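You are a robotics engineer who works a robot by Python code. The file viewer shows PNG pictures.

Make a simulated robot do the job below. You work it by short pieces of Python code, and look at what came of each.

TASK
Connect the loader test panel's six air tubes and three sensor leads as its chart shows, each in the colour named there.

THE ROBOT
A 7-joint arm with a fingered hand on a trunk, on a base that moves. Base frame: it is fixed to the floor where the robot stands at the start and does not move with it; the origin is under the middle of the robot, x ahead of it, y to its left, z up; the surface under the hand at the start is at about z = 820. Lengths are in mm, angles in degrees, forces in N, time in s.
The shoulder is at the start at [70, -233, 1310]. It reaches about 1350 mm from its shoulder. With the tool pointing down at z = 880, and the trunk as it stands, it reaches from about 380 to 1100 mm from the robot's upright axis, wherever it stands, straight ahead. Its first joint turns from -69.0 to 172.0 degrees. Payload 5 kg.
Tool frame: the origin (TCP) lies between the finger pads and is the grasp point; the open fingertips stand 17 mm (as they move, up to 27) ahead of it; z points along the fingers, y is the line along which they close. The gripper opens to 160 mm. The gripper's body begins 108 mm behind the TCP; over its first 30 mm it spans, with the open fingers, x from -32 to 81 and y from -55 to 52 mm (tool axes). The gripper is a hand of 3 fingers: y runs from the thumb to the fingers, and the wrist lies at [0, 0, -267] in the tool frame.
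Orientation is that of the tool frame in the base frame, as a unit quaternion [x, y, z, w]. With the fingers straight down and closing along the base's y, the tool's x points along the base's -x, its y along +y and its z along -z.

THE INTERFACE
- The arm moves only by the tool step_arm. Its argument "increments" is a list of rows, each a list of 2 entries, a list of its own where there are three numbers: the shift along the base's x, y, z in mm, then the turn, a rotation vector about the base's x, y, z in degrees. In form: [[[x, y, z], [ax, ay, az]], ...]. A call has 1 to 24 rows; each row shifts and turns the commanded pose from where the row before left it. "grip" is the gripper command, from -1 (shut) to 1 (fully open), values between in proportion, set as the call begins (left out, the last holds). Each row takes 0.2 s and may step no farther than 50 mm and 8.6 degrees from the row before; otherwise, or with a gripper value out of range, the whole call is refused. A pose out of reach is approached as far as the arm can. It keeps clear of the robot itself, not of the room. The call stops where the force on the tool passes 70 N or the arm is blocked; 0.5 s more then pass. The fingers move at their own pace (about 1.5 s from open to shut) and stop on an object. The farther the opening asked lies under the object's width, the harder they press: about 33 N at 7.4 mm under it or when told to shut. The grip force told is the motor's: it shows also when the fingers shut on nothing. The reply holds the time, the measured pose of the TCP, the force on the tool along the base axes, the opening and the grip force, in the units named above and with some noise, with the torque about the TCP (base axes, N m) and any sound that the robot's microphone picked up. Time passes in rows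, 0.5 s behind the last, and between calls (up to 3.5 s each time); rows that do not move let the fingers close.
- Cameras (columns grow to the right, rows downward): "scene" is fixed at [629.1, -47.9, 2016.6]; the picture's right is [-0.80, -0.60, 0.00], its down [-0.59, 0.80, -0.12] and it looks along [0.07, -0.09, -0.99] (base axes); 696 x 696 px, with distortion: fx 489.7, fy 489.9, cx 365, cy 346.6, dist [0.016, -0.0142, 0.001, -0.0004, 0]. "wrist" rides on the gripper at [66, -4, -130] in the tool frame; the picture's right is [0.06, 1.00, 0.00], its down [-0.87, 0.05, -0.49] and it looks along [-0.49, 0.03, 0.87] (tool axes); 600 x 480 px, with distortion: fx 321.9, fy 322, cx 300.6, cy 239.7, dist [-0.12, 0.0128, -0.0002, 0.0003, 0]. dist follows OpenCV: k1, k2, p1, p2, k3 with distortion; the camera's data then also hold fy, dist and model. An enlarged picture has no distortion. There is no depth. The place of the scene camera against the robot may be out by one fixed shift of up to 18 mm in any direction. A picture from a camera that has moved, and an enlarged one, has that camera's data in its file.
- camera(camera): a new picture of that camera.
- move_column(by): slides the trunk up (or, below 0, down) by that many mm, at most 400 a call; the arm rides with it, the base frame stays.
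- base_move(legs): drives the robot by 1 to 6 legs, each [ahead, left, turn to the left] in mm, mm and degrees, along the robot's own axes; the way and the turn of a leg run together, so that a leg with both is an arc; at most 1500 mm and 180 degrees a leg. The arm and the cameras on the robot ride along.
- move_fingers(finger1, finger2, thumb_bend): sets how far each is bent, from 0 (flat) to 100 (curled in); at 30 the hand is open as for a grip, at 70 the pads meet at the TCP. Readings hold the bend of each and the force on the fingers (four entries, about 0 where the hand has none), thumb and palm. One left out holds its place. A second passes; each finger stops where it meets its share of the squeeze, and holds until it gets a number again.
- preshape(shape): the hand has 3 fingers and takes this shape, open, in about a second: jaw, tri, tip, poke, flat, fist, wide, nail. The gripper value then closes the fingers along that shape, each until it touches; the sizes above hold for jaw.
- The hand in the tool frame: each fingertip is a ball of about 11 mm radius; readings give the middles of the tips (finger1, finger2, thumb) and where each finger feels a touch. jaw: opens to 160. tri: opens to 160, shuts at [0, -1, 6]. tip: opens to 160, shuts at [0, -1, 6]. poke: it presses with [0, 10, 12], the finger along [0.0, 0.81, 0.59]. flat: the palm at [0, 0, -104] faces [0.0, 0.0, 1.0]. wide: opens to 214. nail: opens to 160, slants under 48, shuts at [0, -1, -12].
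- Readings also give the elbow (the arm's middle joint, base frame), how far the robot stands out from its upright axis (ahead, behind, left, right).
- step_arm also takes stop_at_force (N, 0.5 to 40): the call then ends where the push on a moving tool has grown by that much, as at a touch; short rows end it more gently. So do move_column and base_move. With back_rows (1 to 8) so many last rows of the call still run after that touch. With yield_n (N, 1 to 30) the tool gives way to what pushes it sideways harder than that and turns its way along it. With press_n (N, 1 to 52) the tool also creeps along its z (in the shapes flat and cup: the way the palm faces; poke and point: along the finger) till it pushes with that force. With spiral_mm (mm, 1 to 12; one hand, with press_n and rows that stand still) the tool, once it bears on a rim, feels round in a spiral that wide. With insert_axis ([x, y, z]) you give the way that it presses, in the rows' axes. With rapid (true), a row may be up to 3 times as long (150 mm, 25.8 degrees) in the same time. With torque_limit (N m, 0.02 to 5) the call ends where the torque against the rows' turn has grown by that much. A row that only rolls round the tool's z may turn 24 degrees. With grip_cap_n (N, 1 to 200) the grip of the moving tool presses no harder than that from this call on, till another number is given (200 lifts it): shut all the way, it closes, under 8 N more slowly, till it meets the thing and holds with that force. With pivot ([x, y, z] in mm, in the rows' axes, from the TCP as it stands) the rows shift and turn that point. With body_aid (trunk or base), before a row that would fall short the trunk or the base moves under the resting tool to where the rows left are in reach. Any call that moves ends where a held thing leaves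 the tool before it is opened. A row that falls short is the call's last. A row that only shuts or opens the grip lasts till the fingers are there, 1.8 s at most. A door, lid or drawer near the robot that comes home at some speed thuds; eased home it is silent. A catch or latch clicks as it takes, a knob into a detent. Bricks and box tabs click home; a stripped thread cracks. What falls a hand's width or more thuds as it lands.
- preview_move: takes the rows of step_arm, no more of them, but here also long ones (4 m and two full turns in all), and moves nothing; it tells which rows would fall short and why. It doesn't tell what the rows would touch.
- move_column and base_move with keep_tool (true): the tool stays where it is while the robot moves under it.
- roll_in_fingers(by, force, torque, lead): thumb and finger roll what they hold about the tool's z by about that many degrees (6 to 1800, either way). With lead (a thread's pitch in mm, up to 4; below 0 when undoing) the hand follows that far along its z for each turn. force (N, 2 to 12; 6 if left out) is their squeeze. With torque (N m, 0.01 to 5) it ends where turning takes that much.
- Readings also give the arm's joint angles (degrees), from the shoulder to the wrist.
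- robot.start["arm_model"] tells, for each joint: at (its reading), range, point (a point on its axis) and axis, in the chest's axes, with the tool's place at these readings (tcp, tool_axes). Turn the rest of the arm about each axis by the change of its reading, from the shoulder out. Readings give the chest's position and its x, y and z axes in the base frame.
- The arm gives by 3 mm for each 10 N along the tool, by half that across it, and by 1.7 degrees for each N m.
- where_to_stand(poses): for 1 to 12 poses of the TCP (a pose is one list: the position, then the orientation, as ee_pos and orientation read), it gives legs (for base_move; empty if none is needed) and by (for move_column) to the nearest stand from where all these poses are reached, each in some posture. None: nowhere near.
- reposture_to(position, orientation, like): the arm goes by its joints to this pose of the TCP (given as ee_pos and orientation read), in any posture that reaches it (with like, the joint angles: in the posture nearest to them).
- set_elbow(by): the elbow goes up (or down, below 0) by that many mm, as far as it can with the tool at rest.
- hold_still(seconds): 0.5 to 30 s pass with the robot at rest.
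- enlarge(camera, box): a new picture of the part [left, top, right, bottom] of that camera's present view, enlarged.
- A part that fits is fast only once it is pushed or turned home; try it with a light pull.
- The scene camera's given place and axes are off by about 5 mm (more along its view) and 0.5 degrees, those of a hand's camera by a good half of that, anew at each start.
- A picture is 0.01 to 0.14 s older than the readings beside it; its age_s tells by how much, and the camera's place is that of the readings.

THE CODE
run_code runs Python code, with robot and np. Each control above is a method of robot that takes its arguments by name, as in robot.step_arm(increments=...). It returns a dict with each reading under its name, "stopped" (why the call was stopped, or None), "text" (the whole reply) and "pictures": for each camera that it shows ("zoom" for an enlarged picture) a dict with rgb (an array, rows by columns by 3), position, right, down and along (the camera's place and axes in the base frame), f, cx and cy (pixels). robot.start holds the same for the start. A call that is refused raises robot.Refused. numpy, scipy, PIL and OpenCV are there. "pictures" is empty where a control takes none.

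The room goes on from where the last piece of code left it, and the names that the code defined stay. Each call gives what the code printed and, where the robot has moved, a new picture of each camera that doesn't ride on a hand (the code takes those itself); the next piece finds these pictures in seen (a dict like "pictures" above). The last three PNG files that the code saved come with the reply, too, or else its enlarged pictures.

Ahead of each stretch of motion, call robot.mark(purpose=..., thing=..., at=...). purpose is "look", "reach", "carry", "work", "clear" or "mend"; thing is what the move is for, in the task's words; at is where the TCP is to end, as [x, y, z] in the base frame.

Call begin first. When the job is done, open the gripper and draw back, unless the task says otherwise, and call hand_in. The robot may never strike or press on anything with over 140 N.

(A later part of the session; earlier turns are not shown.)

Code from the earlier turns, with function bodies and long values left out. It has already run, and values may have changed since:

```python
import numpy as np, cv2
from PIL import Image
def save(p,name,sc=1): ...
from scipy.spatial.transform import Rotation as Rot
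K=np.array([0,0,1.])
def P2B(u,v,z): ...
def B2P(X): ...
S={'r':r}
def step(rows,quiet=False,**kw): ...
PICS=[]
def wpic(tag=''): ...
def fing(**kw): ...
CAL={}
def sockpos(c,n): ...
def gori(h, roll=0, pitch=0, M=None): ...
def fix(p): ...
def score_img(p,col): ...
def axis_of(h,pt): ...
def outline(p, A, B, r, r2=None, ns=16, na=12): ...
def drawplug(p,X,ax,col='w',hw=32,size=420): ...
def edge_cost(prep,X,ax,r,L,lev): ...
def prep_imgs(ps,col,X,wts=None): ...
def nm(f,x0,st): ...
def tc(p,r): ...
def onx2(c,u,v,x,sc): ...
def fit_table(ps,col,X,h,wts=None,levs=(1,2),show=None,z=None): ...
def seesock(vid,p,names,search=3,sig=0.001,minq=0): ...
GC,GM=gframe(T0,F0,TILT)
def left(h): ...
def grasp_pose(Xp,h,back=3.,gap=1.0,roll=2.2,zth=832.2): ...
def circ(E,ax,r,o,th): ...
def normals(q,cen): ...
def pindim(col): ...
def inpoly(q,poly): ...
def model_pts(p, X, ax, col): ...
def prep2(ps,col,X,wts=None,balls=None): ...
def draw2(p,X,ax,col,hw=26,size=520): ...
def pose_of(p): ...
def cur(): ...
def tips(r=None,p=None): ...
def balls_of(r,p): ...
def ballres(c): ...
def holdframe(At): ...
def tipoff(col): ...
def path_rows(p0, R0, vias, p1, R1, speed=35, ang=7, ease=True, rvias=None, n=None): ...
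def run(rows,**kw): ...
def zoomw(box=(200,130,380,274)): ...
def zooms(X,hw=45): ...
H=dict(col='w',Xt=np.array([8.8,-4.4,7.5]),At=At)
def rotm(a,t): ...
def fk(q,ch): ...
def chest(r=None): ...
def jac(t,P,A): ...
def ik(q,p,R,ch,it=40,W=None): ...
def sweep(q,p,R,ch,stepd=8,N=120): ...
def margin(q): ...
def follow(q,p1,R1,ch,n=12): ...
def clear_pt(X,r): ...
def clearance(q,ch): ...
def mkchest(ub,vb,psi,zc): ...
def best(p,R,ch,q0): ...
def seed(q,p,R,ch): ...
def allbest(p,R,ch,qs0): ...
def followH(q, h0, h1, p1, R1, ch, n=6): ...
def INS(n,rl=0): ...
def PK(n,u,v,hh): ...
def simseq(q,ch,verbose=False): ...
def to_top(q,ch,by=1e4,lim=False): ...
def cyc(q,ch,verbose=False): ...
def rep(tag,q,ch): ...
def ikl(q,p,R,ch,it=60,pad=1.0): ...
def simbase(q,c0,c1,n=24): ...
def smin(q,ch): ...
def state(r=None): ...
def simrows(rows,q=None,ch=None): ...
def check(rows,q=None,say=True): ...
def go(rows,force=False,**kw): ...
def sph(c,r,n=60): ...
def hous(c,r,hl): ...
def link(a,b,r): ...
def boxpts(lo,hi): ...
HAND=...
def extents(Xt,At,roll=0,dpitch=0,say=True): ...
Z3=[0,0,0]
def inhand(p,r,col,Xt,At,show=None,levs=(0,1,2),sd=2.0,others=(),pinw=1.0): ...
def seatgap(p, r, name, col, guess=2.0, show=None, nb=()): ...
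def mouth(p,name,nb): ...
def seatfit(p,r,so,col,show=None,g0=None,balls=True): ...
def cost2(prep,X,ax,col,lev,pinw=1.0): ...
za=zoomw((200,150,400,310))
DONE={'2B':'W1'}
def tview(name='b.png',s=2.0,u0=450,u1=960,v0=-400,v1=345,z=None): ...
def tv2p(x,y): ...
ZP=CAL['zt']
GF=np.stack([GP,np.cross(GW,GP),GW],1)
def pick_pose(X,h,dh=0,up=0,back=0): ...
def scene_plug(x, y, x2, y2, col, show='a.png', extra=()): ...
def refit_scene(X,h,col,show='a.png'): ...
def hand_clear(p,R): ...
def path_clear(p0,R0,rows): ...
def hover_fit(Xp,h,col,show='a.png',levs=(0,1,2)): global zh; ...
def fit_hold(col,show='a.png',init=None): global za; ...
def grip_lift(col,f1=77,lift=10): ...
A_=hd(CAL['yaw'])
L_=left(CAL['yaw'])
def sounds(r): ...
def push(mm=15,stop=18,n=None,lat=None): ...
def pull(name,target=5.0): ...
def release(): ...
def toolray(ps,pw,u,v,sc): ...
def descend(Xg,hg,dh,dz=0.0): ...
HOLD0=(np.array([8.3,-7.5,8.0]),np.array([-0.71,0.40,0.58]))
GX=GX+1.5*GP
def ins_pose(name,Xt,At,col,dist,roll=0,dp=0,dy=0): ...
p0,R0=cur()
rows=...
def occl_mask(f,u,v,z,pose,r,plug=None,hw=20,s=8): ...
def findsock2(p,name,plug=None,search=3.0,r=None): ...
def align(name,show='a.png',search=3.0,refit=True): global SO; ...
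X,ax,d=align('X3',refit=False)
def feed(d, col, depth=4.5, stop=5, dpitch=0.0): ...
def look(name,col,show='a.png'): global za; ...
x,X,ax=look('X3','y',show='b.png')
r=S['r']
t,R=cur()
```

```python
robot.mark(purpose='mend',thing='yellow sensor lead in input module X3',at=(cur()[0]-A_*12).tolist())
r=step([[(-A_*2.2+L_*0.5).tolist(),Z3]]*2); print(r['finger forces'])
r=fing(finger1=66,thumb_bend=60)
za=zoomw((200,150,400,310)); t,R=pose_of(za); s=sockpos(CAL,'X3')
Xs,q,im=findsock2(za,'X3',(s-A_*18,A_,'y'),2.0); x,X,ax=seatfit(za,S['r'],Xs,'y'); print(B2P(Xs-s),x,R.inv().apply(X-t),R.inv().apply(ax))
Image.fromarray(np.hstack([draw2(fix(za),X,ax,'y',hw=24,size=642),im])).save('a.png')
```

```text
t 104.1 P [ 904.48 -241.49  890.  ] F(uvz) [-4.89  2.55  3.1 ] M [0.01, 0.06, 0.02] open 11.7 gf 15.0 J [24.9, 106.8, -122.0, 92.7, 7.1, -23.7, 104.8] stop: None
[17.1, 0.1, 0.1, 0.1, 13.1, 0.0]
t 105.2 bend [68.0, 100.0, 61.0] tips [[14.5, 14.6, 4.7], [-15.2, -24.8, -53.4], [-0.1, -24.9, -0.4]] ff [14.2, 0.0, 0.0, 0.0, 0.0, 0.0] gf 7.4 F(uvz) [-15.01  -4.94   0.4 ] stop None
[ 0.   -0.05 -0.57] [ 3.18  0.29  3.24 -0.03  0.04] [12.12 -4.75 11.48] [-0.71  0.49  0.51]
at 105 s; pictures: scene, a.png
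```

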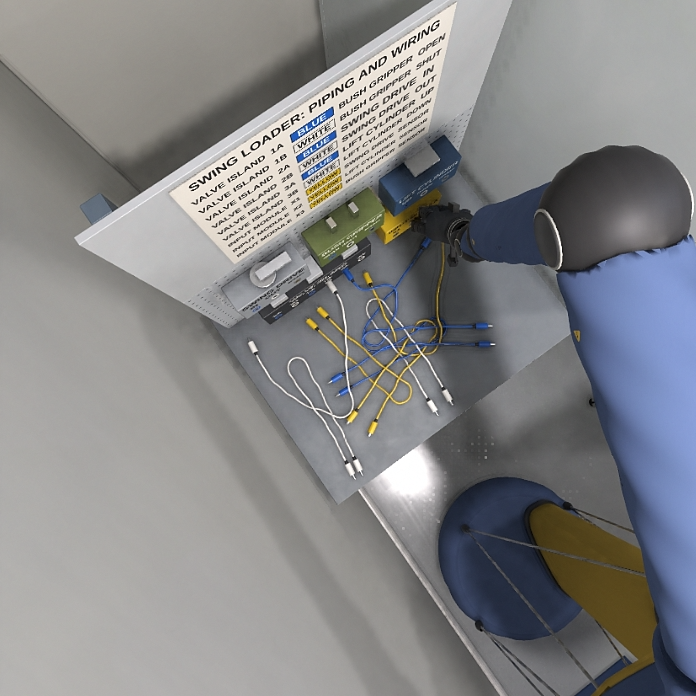

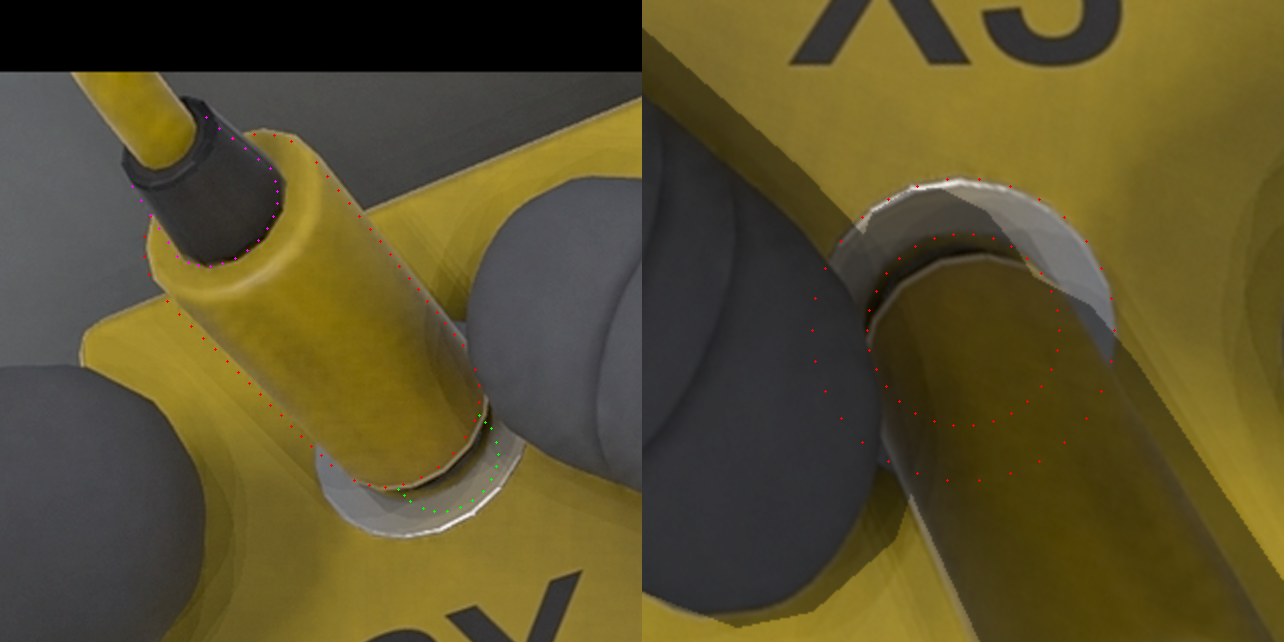

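```python
import inspect,time
print(GX,GF,GM,HOLD0,{k:v.shape for k,v in HAND.items()})
p=wpic(); save(p,'a.png',1.5); z=zoomw((200,150,400,310)); save(z,'b.png')
```

```text
[7.7  0.14 9.79] [[-0.8   0.45 -0.4 ]
 [ 0.24  0.85  0.47]
 [ 0.56  0.28 -0.78]] [[-0.8   0.44 -0.42]
 [ 0.24  0.86  0.45]
 [ 0.55  0.25 -0.79]] (array([ 8.3, -7.5,  8. ]), array([-0.71,  0.4 ,  0.58])) {'f1tip': (150, 3), 'f1d': (60, 3), 'f1mid': (150, 3), 'f1m': (60, 3), 'f1p': (150, 3), 'f2tip': (150, 3), 'f2d': (60, 3), 'f2mid': (150, 3), 'f2m': (60, 3), 'f2p': (150, 3), 'thtip': (150, 3), 'thd': (60, 3), 'thmid': (150, 3), 'thm': (60, 3), 'thp': (150, 3), 'palm': (64, 3), 'cam': (64, 3), 'lug': (64, 3)}
at 105 s; pictures: a.png, b.png
```

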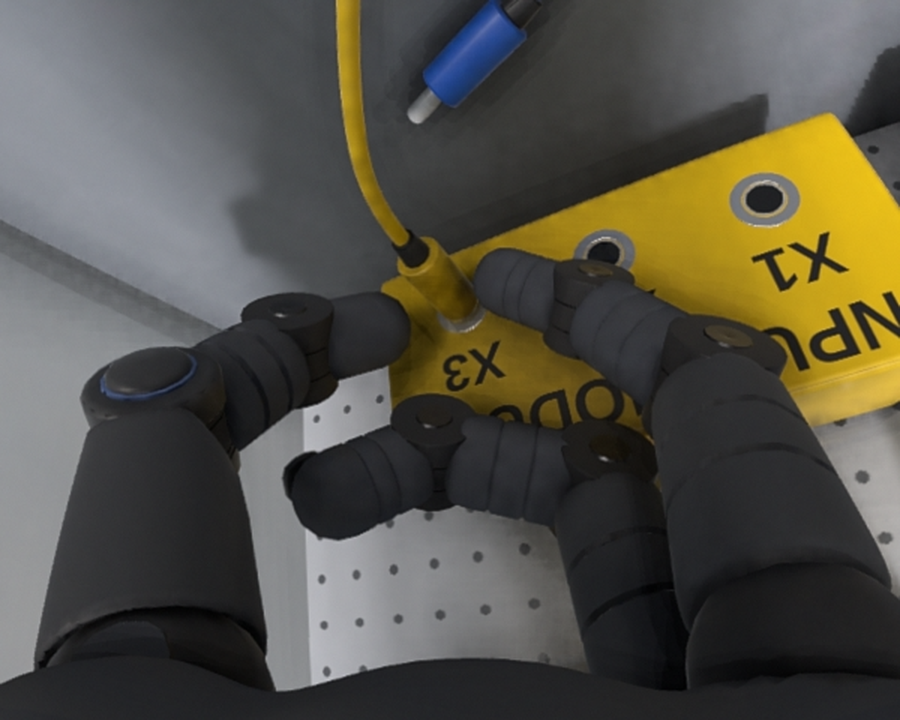

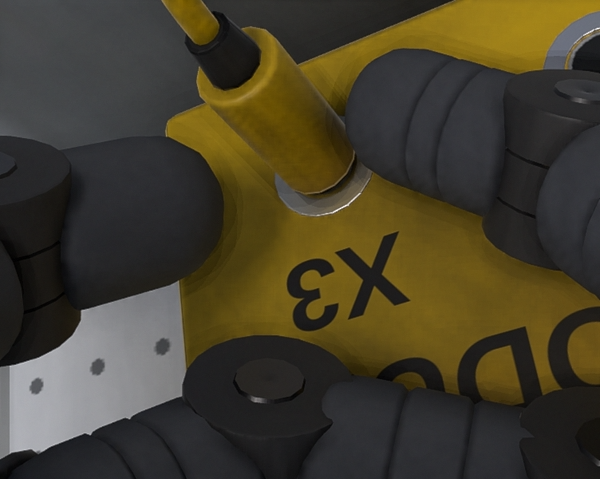

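```python
print(H); 
x,X,ax=look('X3','y')
t0,R0=cur(); print(B2P(t0))
for Xt,At in [((7.1,-.6,10),(-.70,.37,.61)),((5.5,-1.5,8),(-.70,.37,.61)),((5.0,-1.5,9),(-.69,.36,.63))]:
    Xt=np.array(Xt); At=np.array(At)/np.linalg.norm(At); extents(Xt,At,roll=-18)
    R=gori(CAL['yaw'],-18,0,holdframe(At)); p=X-R.apply(Xt); print('move',np.round([(p-t0)@A_,(p-t0)@L_,(p-t0)[2]],1),'rot',np.degrees((R*R0.inv()).magnitude()).round(1),hand_clear(p,R))
```

```text
{'col': 'y', 'Xt': array([ 9.15, -4.75,  8.46]), 'At': array([-0.71,  0.49,  0.51]), 'X': array([ 765.87, -499.9 ,  872.17]), 'ax': array([ 0.96, -0.28,  0.08])}
  socket off [ 0.   -2.29  2.35] gap,yaw,pitch [ 7.41 -6.2   2.51] inhand [13.51 -5.95  6.81] [-0.75  0.39  0.54]
[ 899.41 -244.21  888.63]
{'f1tip': (1.5, 5.0, 1.5, -7.3), 'f1d': (4.7, 23.0, 4.7, 5.2), 'f2mid': (0.1, 72.0, -1.9, 40.9), 'f2m': (9.8, 71.0, -1.3, 50.7), 'f2p': (1.0, 72.0, -5.3, 57.3), 'thtip': (2.2, 13.0, 2.2, -0.9)}
move [-9.1 -1.2 -1.9] rot 7.0 {'box': np.float64(11.3), 'wall': np.float64(77.4), 'tab': np.float64(47.3)}
{'f1tip': (1.9, 3.0, 1.9, -9.6), 'f1d': (5.1, 20.0, 5.1, 2.8), 'f2mid': (0.5, 70.0, -1.5, 38.5), 'f2m': (10.2, 68.0, 0.2, 48.3), 'f2p': (1.4, 70.0, -4.9, 55.0), 'thtip': (2.7, 10.0, 2.7, -3.3)}
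move [-8.7  0.1 -4.2] rot 7.0 {'box': np.float64(9.9), 'wall': np.float64(78.7), 'tab': np.float64(45.0)}
{'f1tip': (0.8, 3.0, 0.8, -9.4), 'f1d': (3.4, 21.0, 3.4, 3.0), 'f2m': (7.4, 69.0, -2.4, 48.5), 'thtip': (1.5, 11.0, 1.5, -3.1)}
move [-9.9  0.4 -3.8] rot 7.9 {'box': np.float64(12.6), 'wall': np.float64(78.6), 'tab': np.float64(45.2)}
at 105 s; pictures: a.png
```

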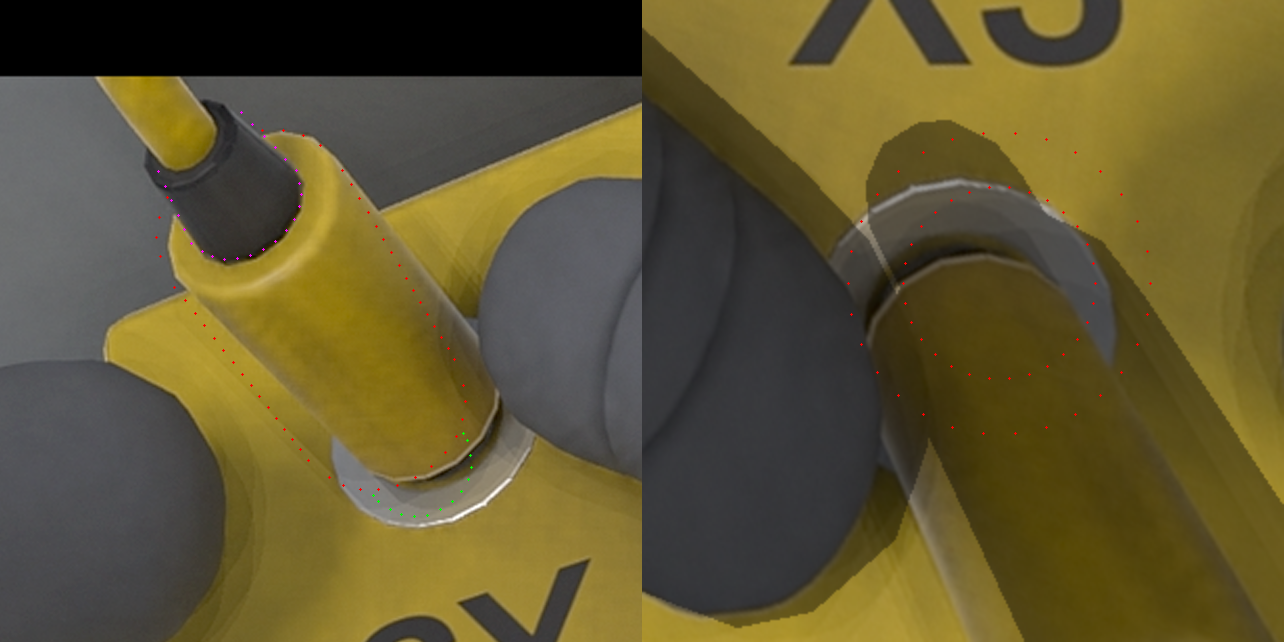

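```python
t0,R0=cur(); Xp=t0+R0.apply([12.1,-4.75,11.5]); print(B2P(Xp),B2P(sockpos(CAL,'X3')))
Xt=np.array((5.8,-1.5,8.6)); At=np.array((-.70,.37,.615)); At/=np.linalg.norm(At)
Xp=sockpos(CAL,'X3')-A_*17.2
R=gori(CAL['yaw'],-18,0,holdframe(At)); p=Xp-R.apply(Xt); d=p-t0-A_*2.5
print(np.round([d@A_,d@L_,d[2]],1))
robot.mark(purpose='mend',thing='yellow sensor lead plug in X3',at=p.tolist())
rv=np.degrees((R*R0.inv()).as_rotvec()); al=A_*(d@A_); lat=d-al
r=step([[(al*.5).tolist(),(rv*.3).tolist()],[(al*.35+lat*.5).tolist(),(rv*.4).tolist()],[(al*.15+lat*.5).tolist(),(rv*.3).tolist()]]); state(); print(r['fingertips'],r['bend'])
t,Rn=cur(); print('plug in hand',Rn.inv().apply(Xp-t),Rn.inv().apply(A_))
z=zoomw((200,150,400,310)); Image.fromarray(draw2(fix(z),Xp,A_,'y',hw=30,size=640)).save('a.png')
```

```text
[ 895.37 -244.37  871.76] [ 912.49 -244.1   873.27]
[-7.3 -0.2 -4.9]
t 106.4 P [ 899.05 -241.22  883.2 ] F(uvz) [ 0.79 -0.17  0.4 ] M [-0.01, 0.01, -0.02] open 33.9 gf 0.0 J [23.4, 104.9, -125.9, 93.2, 17.4, -28.0, 98.5] stop: None
J [23.4, 104.9, -125.9, 93.2, 17.4, -28.0, 98.5] elbow [ 622. -107. 1594.] cl 105 P [ 899.05 -241.22  883.2 ] base [-137.2, 61.5, 63.1] ff [0.0, 0.0, 0.0, 0.1, 0.0, 0.0] stop None []
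[[14.8, 21.9, 7.3], [-15.2, -24.8, -53.4], [-0.1, -24.9, -0.4]] [64.0, 100.0, 61.0]
plug in hand [ 6.53 -7.59  7.39] [-0.69  0.37  0.62]
at 106 s; pictures: scene, a.png
```

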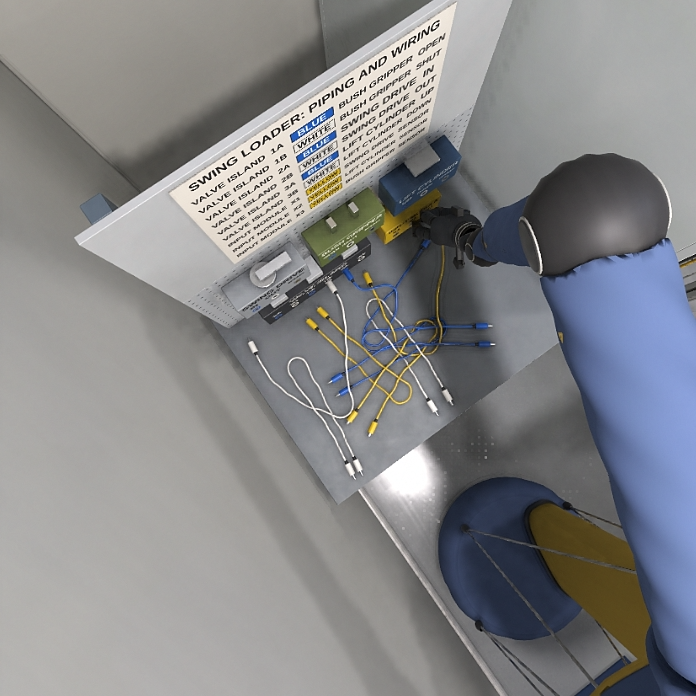

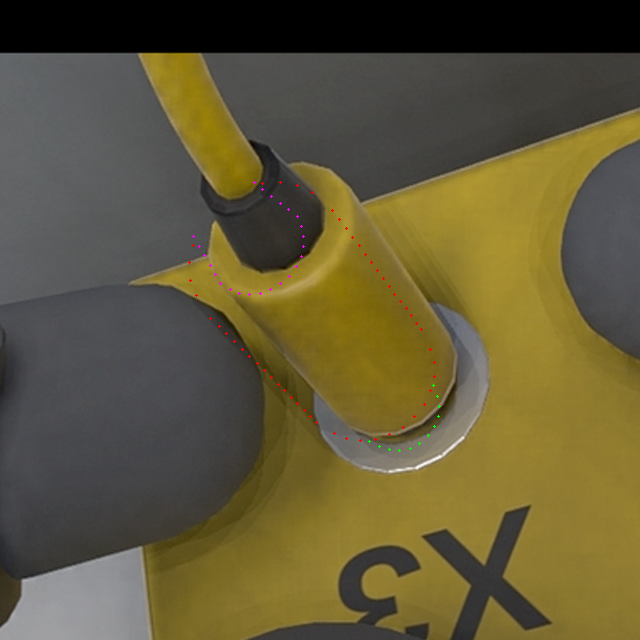

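```python
H['Xt']=np.array([6.5,-6.5,7.4]); H['At']=np.array([-.69,.37,.62])
x,X,ax=look('X3','y'); t,Rn=cur(); print(B2P(t),B2P(X))
```

```text
socket off [0.   2.01 0.06] gap,yaw,pitch [3.14 0.01 3.12] inhand [ 7.94 -5.76  8.03] [-0.72  0.38  0.57]
[ 898.07 -239.27  884.36] [ 895.37 -242.01  872.28]
at 106 s; pictures: a.png
```

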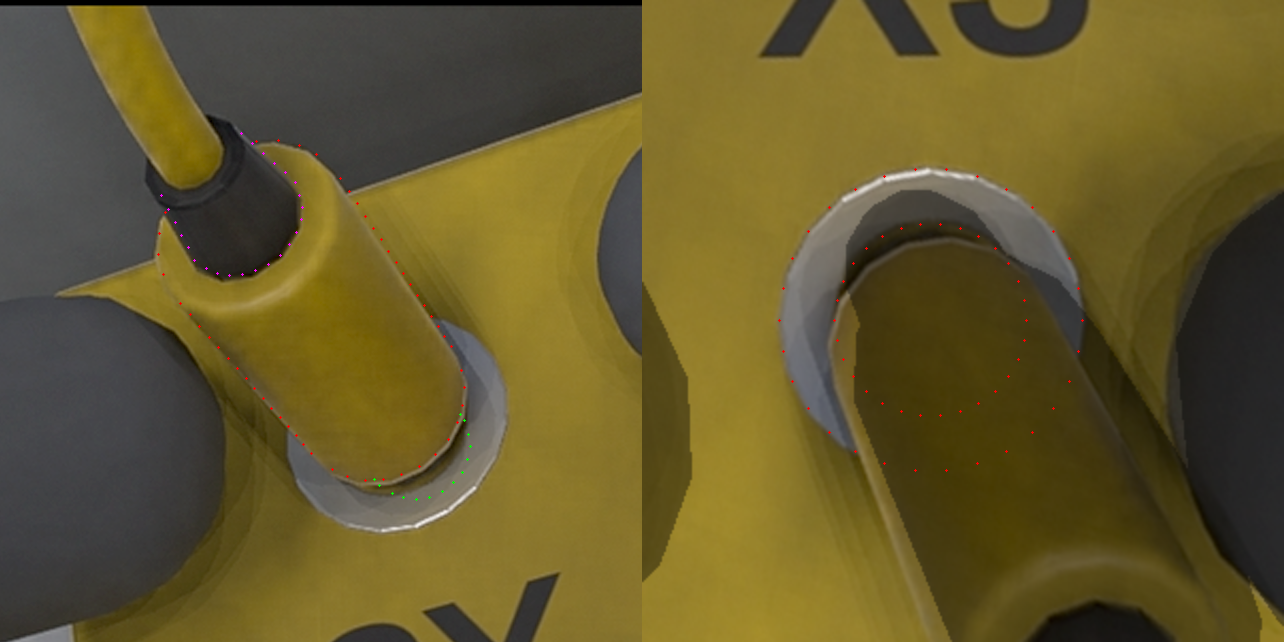

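```python
H['Xt']=Rn.inv().apply(X-t); H['At']=Rn.inv().apply(A_); extents(H['Xt'],H['At'],roll=-18)
r=fing(finger1=77,thumb_bend=68)
robot.mark(purpose='work',thing='yellow sensor lead plug into X3',at=(t+A_*3).tolist())
if abs(B2P(r['contact_force'])[1])<5: 
    sn=push(mm=12,stop=19); print(sn); state()
z=zoomw((200,150,400,310)); save(z,'a.png')
```

```text
{'f1tip': (5.3, 5.0, 5.3, -7.4), 'f1d': (8.3, 22.0, 8.3, 5.0), 'f1mid': (2.8, 24.0, 2.8, 9.9), 'f2d': (2.3, 53.0, 2.3, 35.7), 'f2mid': (3.4, 72.0, 1.4, 40.6), 'f2m': (13.1, 71.0, 2.0, 50.5), 'f2p': (4.3, 72.0, -2.0, 57.1), 'thtip': (5.8, 12.0, 5.8, -1.1)}
t 107.5 bend [69.0, 100.0, 69.0] tips [[14.6, 13.3, 6.2], [-15.2, -24.8, -53.4], [-0.1, -10.3, 0.1]] ff [14.3, 0.0, 0.0, 0.0, 22.4, 0.0] gf 18.5 F(uvz) [-4.63 -6.28  1.6 ] stop None
at 108 s; pictures: scene, a.png
```

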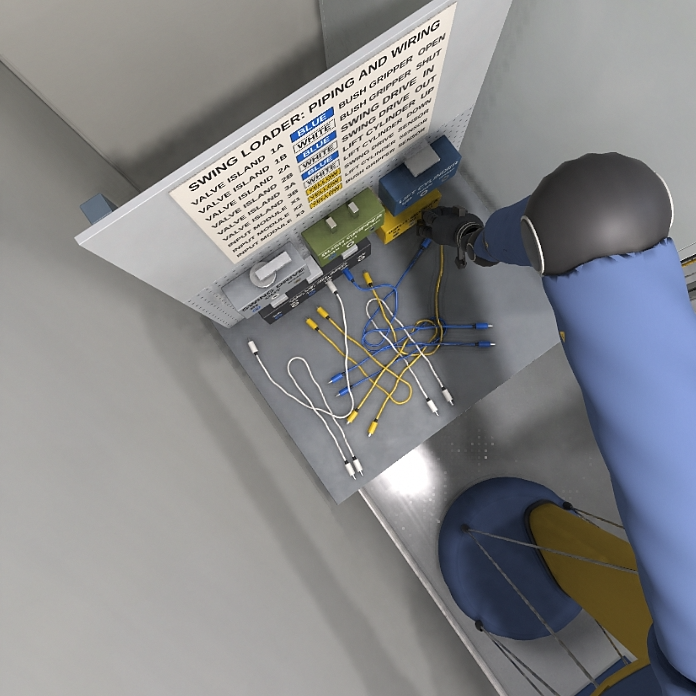

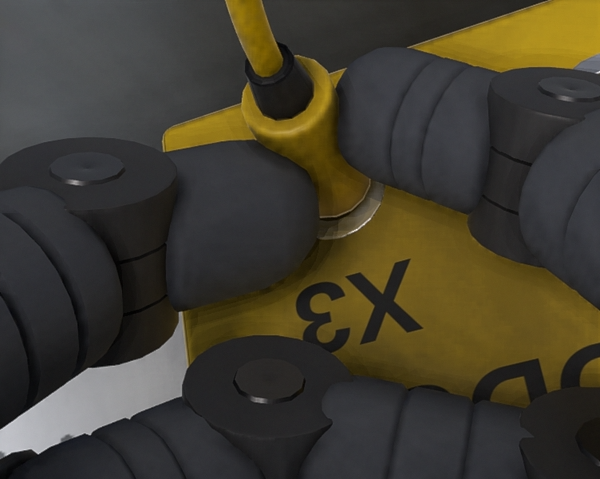

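```python
print(S['r']['text'])
t,Rn=cur(); print(B2P(t)); so=sockpos(CAL,'X3')+L_*2.0
Xg=so-A_*17.1; xt=Rn.inv().apply(Xg-t); at=Rn.inv().apply(A_); print(xt,at)
for nme,q in zip(['f1','f2','th'],S['r']['fingertips']):
    d=Rn.apply(np.array(q)-xt); print(nme,np.round([d@A_,d@L_,d[2]],1))
H['Xt']=xt
x,X,ax=look('X3','y')
```

```text
clock: 107.5
ee_pos: [780.2, -503.6, 885.4]
orientation: [0.349, 0.877, -0.025, 0.329]
contact_force: [-6.3, -4.6, 1.6]
mean force: [-3.09, -3.39, 0.36]
moment: [-0.03, 0.11, -0.07]
opening: 12.9
grip_force: 18.5
shape: fingers
bend: [69.0, 100.0, 69.0]
finger forces: [14.3, 0.0, 0.0, 0.0, 22.4, 0.0]
fingertips: [[14.6, 13.3, 6.2], [-15.2, -24.8, -53.4], [-0.1, -10.3, 0.1]]
touch: [[13.5, 6.2, 5.9], -, [6.1, -4.6, 6.7]]
joint angles: [23.4, 105.0, -126.0, 93.4, 17.2, -28.2, 98.7]
elbow: [561.7, -292.4, 1595.7]
trunk travel left (down, up): [-890.0, 50.0]
robot x, y, heading: [-137.4, 61.4, 63.1]
stands out: [280.0, 280.0, 280.0, 1094.0]
chest position: [-131.0, 57.5, 1496.9]
chest axes: [[0.4548, 0.8906, 0.0008], [-0.8906, 0.4547, 0.0068], [0.0057, -0.0039, 1.0]]
stops so far: 1
[ 895.15 -245.19  884.25]
[7.59 0.8  8.44] [-0.69  0.38  0.61]
f1 [-1.5 14.4 -0.1]
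f2 [-31.9 -26.5  57.3]
th [ -4.  -12.4   9.1]
  socket off [0.   0.11 2.24] gap,yaw,pitch [ 7.31 -6.44  3.07] inhand [9.99 0.01 5.06] [-0.76  0.28  0.58]
at 108 s; pictures: a.png
```

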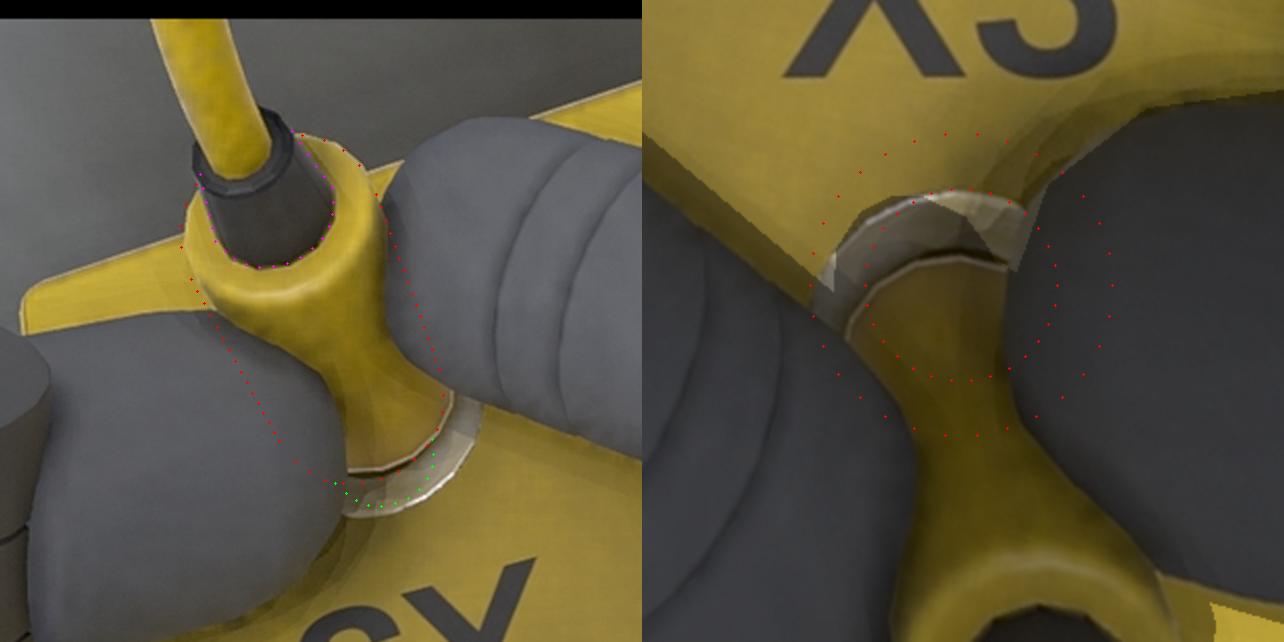

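```python
sn=push(mm=12,stop=18,lat=-L_*5); print(sn); state(); print(S['r']['touch'])
z=zoomw((200,150,400,310)); save(z,'a.png')
```

```text
t 109.3 P [ 899.88 -244.52  884.7 ] F(uvz) [-0.72  4.28  2.3 ] M [0.01, 0.0, 0.02] open 13.5 gf 11.0 J [23.1, 104.9, -126.0, 92.5, 17.4, -26.7, 98.9] stop: stopped in row 6: the force on the tool changed by as much as was asked; the commanded pose now lies on the row's line, as far along as the tool got
moved [6.6 0.9 0. ] ['heard: snap'] ff [11.9, 0.0, 0.0, 0.1, 10.2, 0.0] [15.4, 9.2, 3.6] [0.1, -15.0, -0.8]
True
J [23.1, 104.9, -126.0, 92.5, 17.4, -26.7, 98.9] elbow [ 621. -106. 1598.] cl 100 P [ 899.88 -244.52  884.7 ] base [-137.1, 61.4, 63.1] ff [11.9, 0.0, 0.0, 0.1, 10.2, 0.0] stop stopped in row 6: the force on the tool changed by as much as was asked; the commanded pose now lies on the row's line, as far along as the tool got ['heard: snap']
[[11.5, 2.2, 4.9], None, [6.1, -9.1, 2.6]]
at 109 s; pictures: scene, a.png
```

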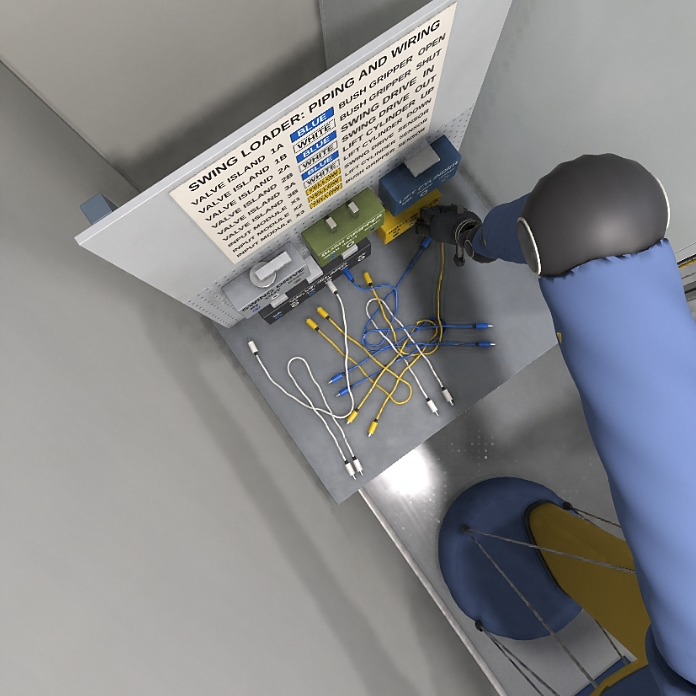

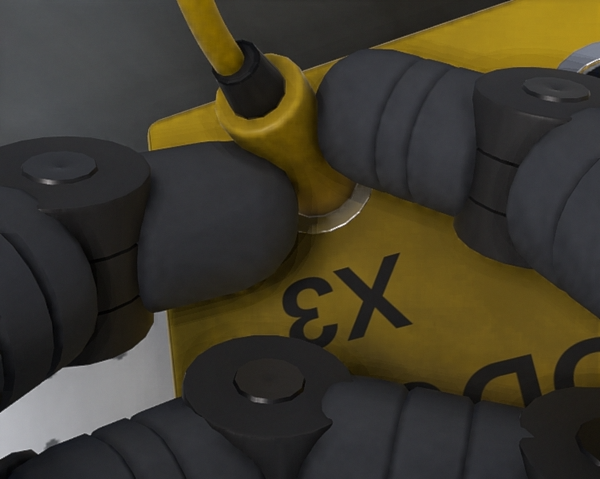

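```python
F=pull('X3',target=9.0); state()
t,Rn=cur(); print(B2P(t))
```

```text
pull 4.3 mm -> 2.7 N [] ff [17.6, 0.1, 0.0, 0.0, 22.0, 0.1] None
J [23.1, 104.9, -126.1, 93.0, 17.5, -27.4, 98.9] elbow [ 620. -104. 1595.] cl 106 P [ 895.75 -247.71  885.8 ] base [-137.4, 61.4, 63.1] ff [17.6, 0.1, 0.0, 0.0, 22.0, 0.1] stop None []
[ 896.99 -248.28  884.59]
at 111 s; pictures: scene, c.png
```

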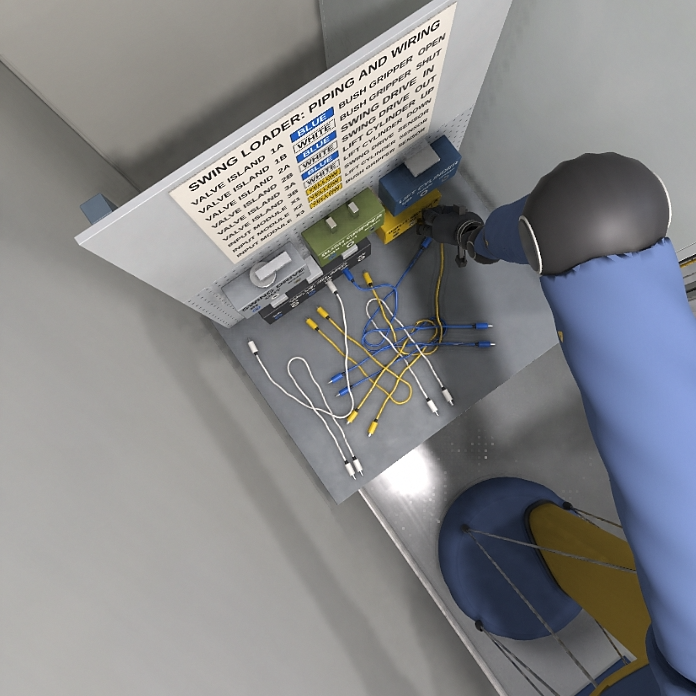

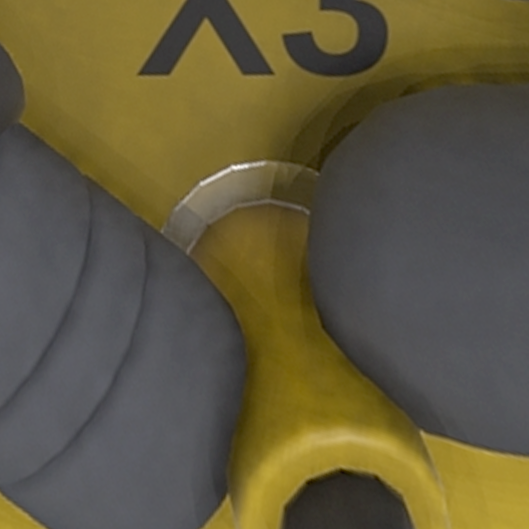

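```python
print(S['r']['text'])
robot.mark(purpose='clear',thing='yellow sensor lead plug in X3',at=(t-A_*30+K*30).tolist())
r=fing(finger1=67,thumb_bend=61)
DONE.append('X3') if isinstance(DONE,list) else DONE.update({'X3':'Y3'})
print(DONE)
t,Rn=cur(); print(B2P(t), Rn.inv().apply(sockpos(CAL,'X3')+L_*2-A_*14-t))
z=zoomw((200,150,400,310)); save(z,'a.png')
tview('b.png');
```

```text
clock: 110.7
ee_pos: [779.8, -505.6, 885.8]
orientation: [0.349, 0.879, -0.025, 0.325]
contact_force: [1.4, -3.0, 0.2]
mean force: [1.86, -3.04, 1.15]
moment: [-0.05, -0.04, -0.06]
opening: 12.9
grip_force: 20.1
shape: fingers
bend: [69.0, 100.0, 70.0]
finger forces: [17.6, 0.1, 0.0, 0.0, 22.0, 0.1]
fingertips: [[15.2, 13.9, 6.2], [-15.2, -24.8, -53.4], [0.6, -8.4, -0.7]]
touch: [[13.0, 7.4, 7.1], -, [6.5, -4.1, 9.0]]
joint angles: [23.1, 104.9, -126.1, 93.0, 17.5, -27.4, 98.9]
elbow: [560.3, -286.2, 1595.0]
joints allow a turn about the tool's z of: [130.0, -280.0]
trunk travel left (down, up): [-887.0, 53.0]
robot x, y, heading: [-137.4, 61.4, 63.1]
stands out: [280.0, 280.0, 280.0, 1097.0]
chest position: [-129.7, 57.3, 1496.1]
chest axes: [[0.4547, 0.8907, 0.0003], [-0.8906, 0.4546, 0.0076], [0.0066, -0.0037, 1.0]]
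stops so far: 1
t 111.8 bend [67.0, 100.0, 62.0] tips [[15.5, 17.2, 5.8], [-15.2, -24.8, -53.4], [-0.5, -20.9, -3.1]] ff [0.0, 0.0, 0.0, 0.1, 0.0, 0.1] gf 0.2 F(uvz) [ 0.91 -0.24 -1.2 ] stop None
{'2B': 'W1', '3A': 'B3', 'X3': 'Y3'}
[ 897.41 -246.23  883.23] [6.74 2.26 8.14]
at 112 s; pictures: scene, a.png, b.png
```

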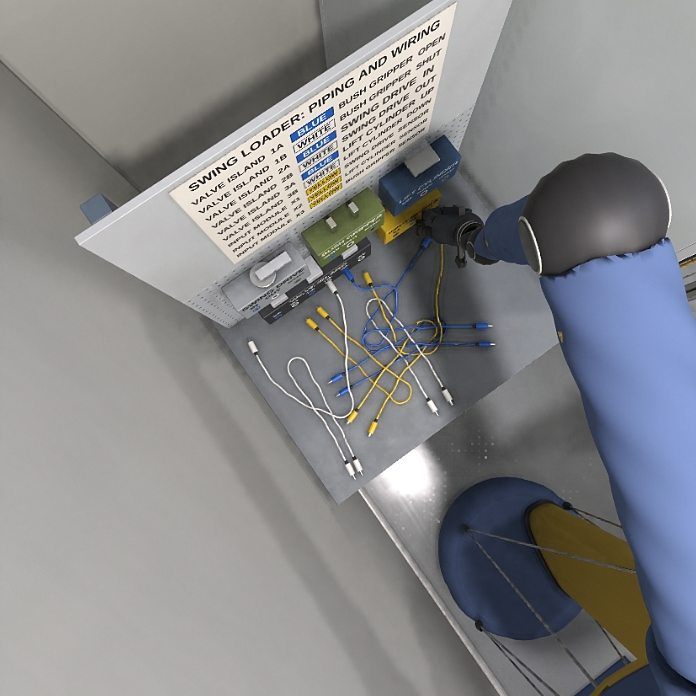

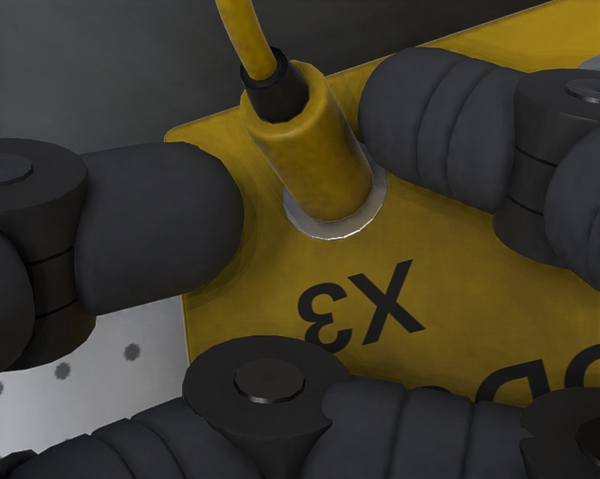

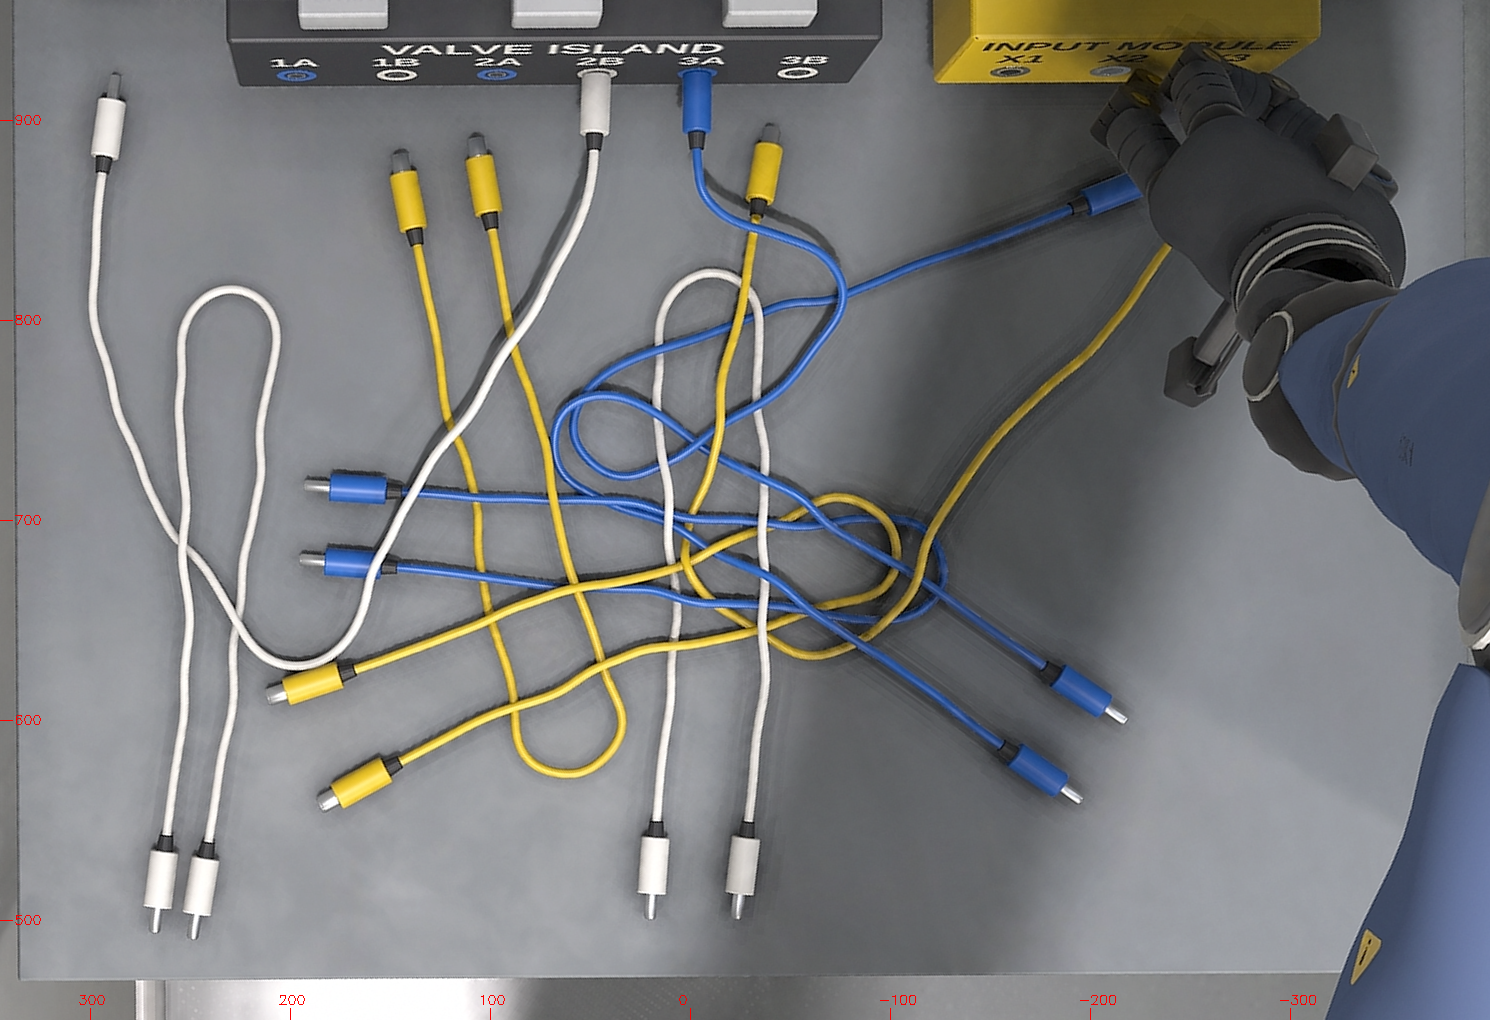

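```python
Xp,h=scene_plug(758,212,772,125,'y')
HP=np.vstack(list(HAND.values())); HN=np.concatenate([[k]*len(v) for k,v in HAND.items()])
def plug_clear(p,R,names=None,back=36):
    Q=p+R.apply(HP); o={}
    for nme in (names or DONE):
        s=sockpos(CAL,nme); d=Q-s; a=np.clip(d@A_,-back,0); dd=np.linalg.norm(d-a[:,None]*A_,axis=1)-np.where(a<-28,4,7); i=np.argmin(dd)
        if dd[i]<25: o[nme]=(round(float(dd[i]),1),str(HN[i]))
    return o
for dh in (-10,0,10):
    pg,Rg=pick_pose(Xp,h,dh); print(dh,plug_clear(pg,Rg),hand_clear(pg,Rg))
pg,Rg=pick_pose(Xp,h,0)
for k,v in HAND.items():
    Q=B2P(pg+Rg.apply(v)); print(k,Q.min(0).round(),Q.max(0).round())
XB=P2B(864,-212,ZP); pb,Rb=pick_pose(XB,-72-17.5,0); print('B3a',plug_clear(pb,Rb,['X1','X2','X3']),hand_clear(pb,Rb))
```

```text
plug [873.46 -36.95 826.63] heading rel -10.4
-10 {'3A': (4.6, 'f1mid')} {'box': np.float64(25.5), 'wall': np.float64(275.9), 'tab': np.float64(-2.1)}
0 {'3A': (10.0, 'f1mid')} {'box': np.float64(25.9), 'wall': np.float64(257.1), 'tab': np.float64(-2.1)}
10 {'3A': (13.6, 'f1d')} {'box': np.float64(26.5), 'wall': np.float64(241.4), 'tab': np.float64(-2.1)}
f1tip [853. -39. 822.] [876.  -6. 867.]
f1d [846. -32. 842.] [879.   0. 873.]
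f1mid [834. -27. 846.] [874.   1. 906.]
f1m [827. -29. 878.] [865.   8. 913.]
f1p [796. -42. 883.] [858.   2. 943.]
f2tip [832. -91. 863.] [867. -54. 883.]
f2d [840. -81. 857.] [873. -48. 888.]
f2mid [845. -76. 861.] [875. -24. 912.]
f2m [847. -52. 885.] [885. -15. 920.]
f2p [817. -60. 889.] [876. -24. 956.]
thtip [833. -91. 819.] [876. -46. 845.]
thd [827. -97. 818.] [862. -63. 850.]
thmid [ 802. -113.  822.] [856. -68. 868.]
thm [ 791. -122.  836.] [837. -78. 877.]
thp [ 775. -115.  842.] [828. -82. 919.]
palm [ 729. -135.  880.] [ 854.   -2. 1006.]
cam [719. -54. 888.] [770.  -8. 939.]
lug [ 803. -103.  940.] [837. -77. 975.]
B3a {'X1': (14.6, 'f1m'), 'X2': (-2.6, 'f1mid')} {'box': np.float64(20.3), 'wall': np.float64(165.9), 'tab': np.float64(-2.1)}
at 112 s; pictures: a.png
```

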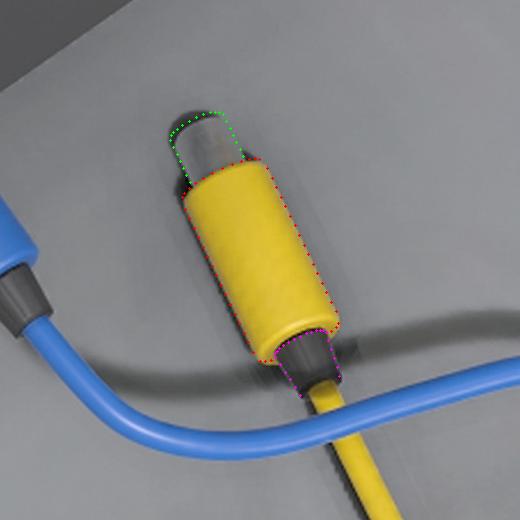

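```python
for p in PICS[-25:]:
    r_=p['r']; print(r_['clock'],r_.get('bend'),r_.get('fingertips'),r_.get('finger forces'))
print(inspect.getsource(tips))
p0,R0=cur(); ph,Rh=pick_pose(Xp,h,6,up=48,back=0)
vias=[p0+K*20-A_*8+L_*5,p0+K*42-A_*28+L_*25,ph+K*28-A_*15-L_*60]
rows=path_rows(p0,R0,vias,ph,Rh,speed=32,rvias=[(0.15,R0)])
check(rows); print(path_clear(p0,R0,rows))
def path_plugs(p0,R0,rows,back=36):
    p=np.array(p0); R=R0; o=[]
    for d,rv in rows: p=p+d; R=Rot.from_rotvec(np.radians(rv))*R; o.append(plug_clear(p,R,back=back))
    return o
print(path_plugs(p0,R0,rows,60))
```

```text
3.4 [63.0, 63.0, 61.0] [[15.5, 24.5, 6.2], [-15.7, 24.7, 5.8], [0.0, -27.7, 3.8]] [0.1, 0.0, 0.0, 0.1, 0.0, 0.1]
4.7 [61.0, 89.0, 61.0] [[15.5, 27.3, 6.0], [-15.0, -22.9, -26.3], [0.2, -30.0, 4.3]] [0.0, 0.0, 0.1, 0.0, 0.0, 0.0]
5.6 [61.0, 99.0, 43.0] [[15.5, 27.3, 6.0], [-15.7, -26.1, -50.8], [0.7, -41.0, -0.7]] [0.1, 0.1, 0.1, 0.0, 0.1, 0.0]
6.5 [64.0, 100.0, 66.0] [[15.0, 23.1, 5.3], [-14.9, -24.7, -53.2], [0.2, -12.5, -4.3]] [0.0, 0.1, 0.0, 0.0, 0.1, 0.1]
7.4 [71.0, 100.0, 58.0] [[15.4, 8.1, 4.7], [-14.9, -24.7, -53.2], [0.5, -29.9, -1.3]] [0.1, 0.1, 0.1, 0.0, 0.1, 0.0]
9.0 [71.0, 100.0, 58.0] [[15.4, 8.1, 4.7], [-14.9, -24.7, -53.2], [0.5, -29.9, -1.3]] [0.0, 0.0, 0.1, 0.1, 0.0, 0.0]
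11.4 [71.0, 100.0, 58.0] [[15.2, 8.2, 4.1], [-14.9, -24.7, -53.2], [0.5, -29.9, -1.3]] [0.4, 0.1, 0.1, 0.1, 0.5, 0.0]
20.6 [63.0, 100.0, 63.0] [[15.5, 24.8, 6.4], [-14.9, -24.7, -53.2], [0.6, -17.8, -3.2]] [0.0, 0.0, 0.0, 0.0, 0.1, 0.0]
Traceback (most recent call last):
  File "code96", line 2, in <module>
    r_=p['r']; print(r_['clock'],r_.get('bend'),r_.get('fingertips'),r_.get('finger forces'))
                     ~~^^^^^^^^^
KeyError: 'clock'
at 112 s; pictures: none, as the robot has not moved
```

```python
for p in PICS[-25:]:
    r_=p['r']; print(r_.get('clock'),r_.get('bend'),r_.get('fingertips'))
p0,R0=cur(); ph,Rh=pick_pose(Xp,h,6,up=48,back=0)
vias=[p0+K*20-A_*8+L_*5,p0+K*42-A_*28+L_*25,ph+K*28-A_*15-L_*60]
rows=path_rows(p0,R0,vias,ph,Rh,speed=32,rvias=[(0.15,R0)])
check(rows); print(path_clear(p0,R0,rows))
def path_plugs(p0,R0,rows,back=36):
    p=np.array(p0); R=R0; o=[]
    for d,rv in rows: p=p+d; R=Rot.from_rotvec(np.radians(rv))*R; o.append(plug_clear(p,R,back=back))
    return o
print(path_plugs(p0,R0,rows,60))
```

```text
3.4 [63.0, 63.0, 61.0] [[15.5, 24.5, 6.2], [-15.7, 24.7, 5.8], [0.0, -27.7, 3.8]]
4.7 [61.0, 89.0, 61.0] [[15.5, 27.3, 6.0], [-15.0, -22.9, -26.3], [0.2, -30.0, 4.3]]
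5.6 [61.0, 99.0, 43.0] [[15.5, 27.3, 6.0], [-15.7, -26.1, -50.8], [0.7, -41.0, -0.7]]
6.5 [64.0, 100.0, 66.0] [[15.0, 23.1, 5.3], [-14.9, -24.7, -53.2], [0.2, -12.5, -4.3]]
7.4 [71.0, 100.0, 58.0] [[15.4, 8.1, 4.7], [-14.9, -24.7, -53.2], [0.5, -29.9, -1.3]]
9.0 [71.0, 100.0, 58.0] [[15.4, 8.1, 4.7], [-14.9, -24.7, -53.2], [0.5, -29.9, -1.3]]
11.4 [71.0, 100.0, 58.0] [[15.2, 8.2, 4.1], [-14.9, -24.7, -53.2], [0.5, -29.9, -1.3]]
20.6 [63.0, 100.0, 63.0] [[15.5, 24.8, 6.4], [-14.9, -24.7, -53.2], [0.6, -17.8, -3.2]]
None None None
None None None
None None None
None None None
None None None
None None None
None None None
sim: rows 9 margin 22 clear 109 ok True end [  28.  107. -119.   99.   26.  -24.   95.] elbow [ 623. -126. 1602.]
{'box': [14.0, 26.0, 36.0, 40.0, 41.0, 41.0, 38.0, 30.0, 26.0], 'wall': [81.0, 93.0, 118.0, 146.0, 175.0, 200.0, 221.0, 240.0, 247.0], 'tab': [61.0, 83.0, 86.0, 84.0, 82.0, 78.0, 68.0, 53.0, 46.0]}
[{'X3': (6.3, 'f1tip')}, {}, {}, {}, {}, {}, {}, {}, {'3A': (17.1, 'f1d')}]
at 112 s; pictures: none, as the robot has not moved
```

```python
robot.mark(purpose='reach',thing='free plug of the yellow lead from X3',at=ph.tolist())
r=go(rows); state(); print(r['fingertips'])
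x=hover_fit(Xp,h,'y'); pw=wpic('y3a'); save(pw,'b.png',2); zs=zooms(Xp,30); save(zs,'c.png')
```

```text
sim: rows 9 margin 22 clear 109 ok True end [  28.  107. -119.   99.   26.  -24.   95.] elbow [ 623. -126. 1602.]
t 114.1 P [872.59 -40.59 887.2 ] F(uvz) [-0.19  0.26 -0.5 ] M [0.01, -0.03, 0.01] open 27.0 gf 0.1 J [26.8, 106.8, -118.0, 99.7, 26.0, -24.4, 95.4] stop: None
J [26.8, 106.8, -118.0, 99.7, 26.0, -24.4, 95.4] elbow [ 622. -118. 1607.] cl 124 P [872.59 -40.59 887.2 ] base [-137.3, 61.5, 63.1] ff [0.0, 0.1, 0.1, 0.0, 0.0, 0.0] stop None []
[[15.5, 17.2, 5.8], [-15.2, -24.8, -53.4], [-0.5, -20.9, -3.1]]
hover fit: along,lateral,turn [-1.9  -0.3  -2.94] cost -0.361
at 114 s; pictures: scene, a.png, b.png, c.png
```

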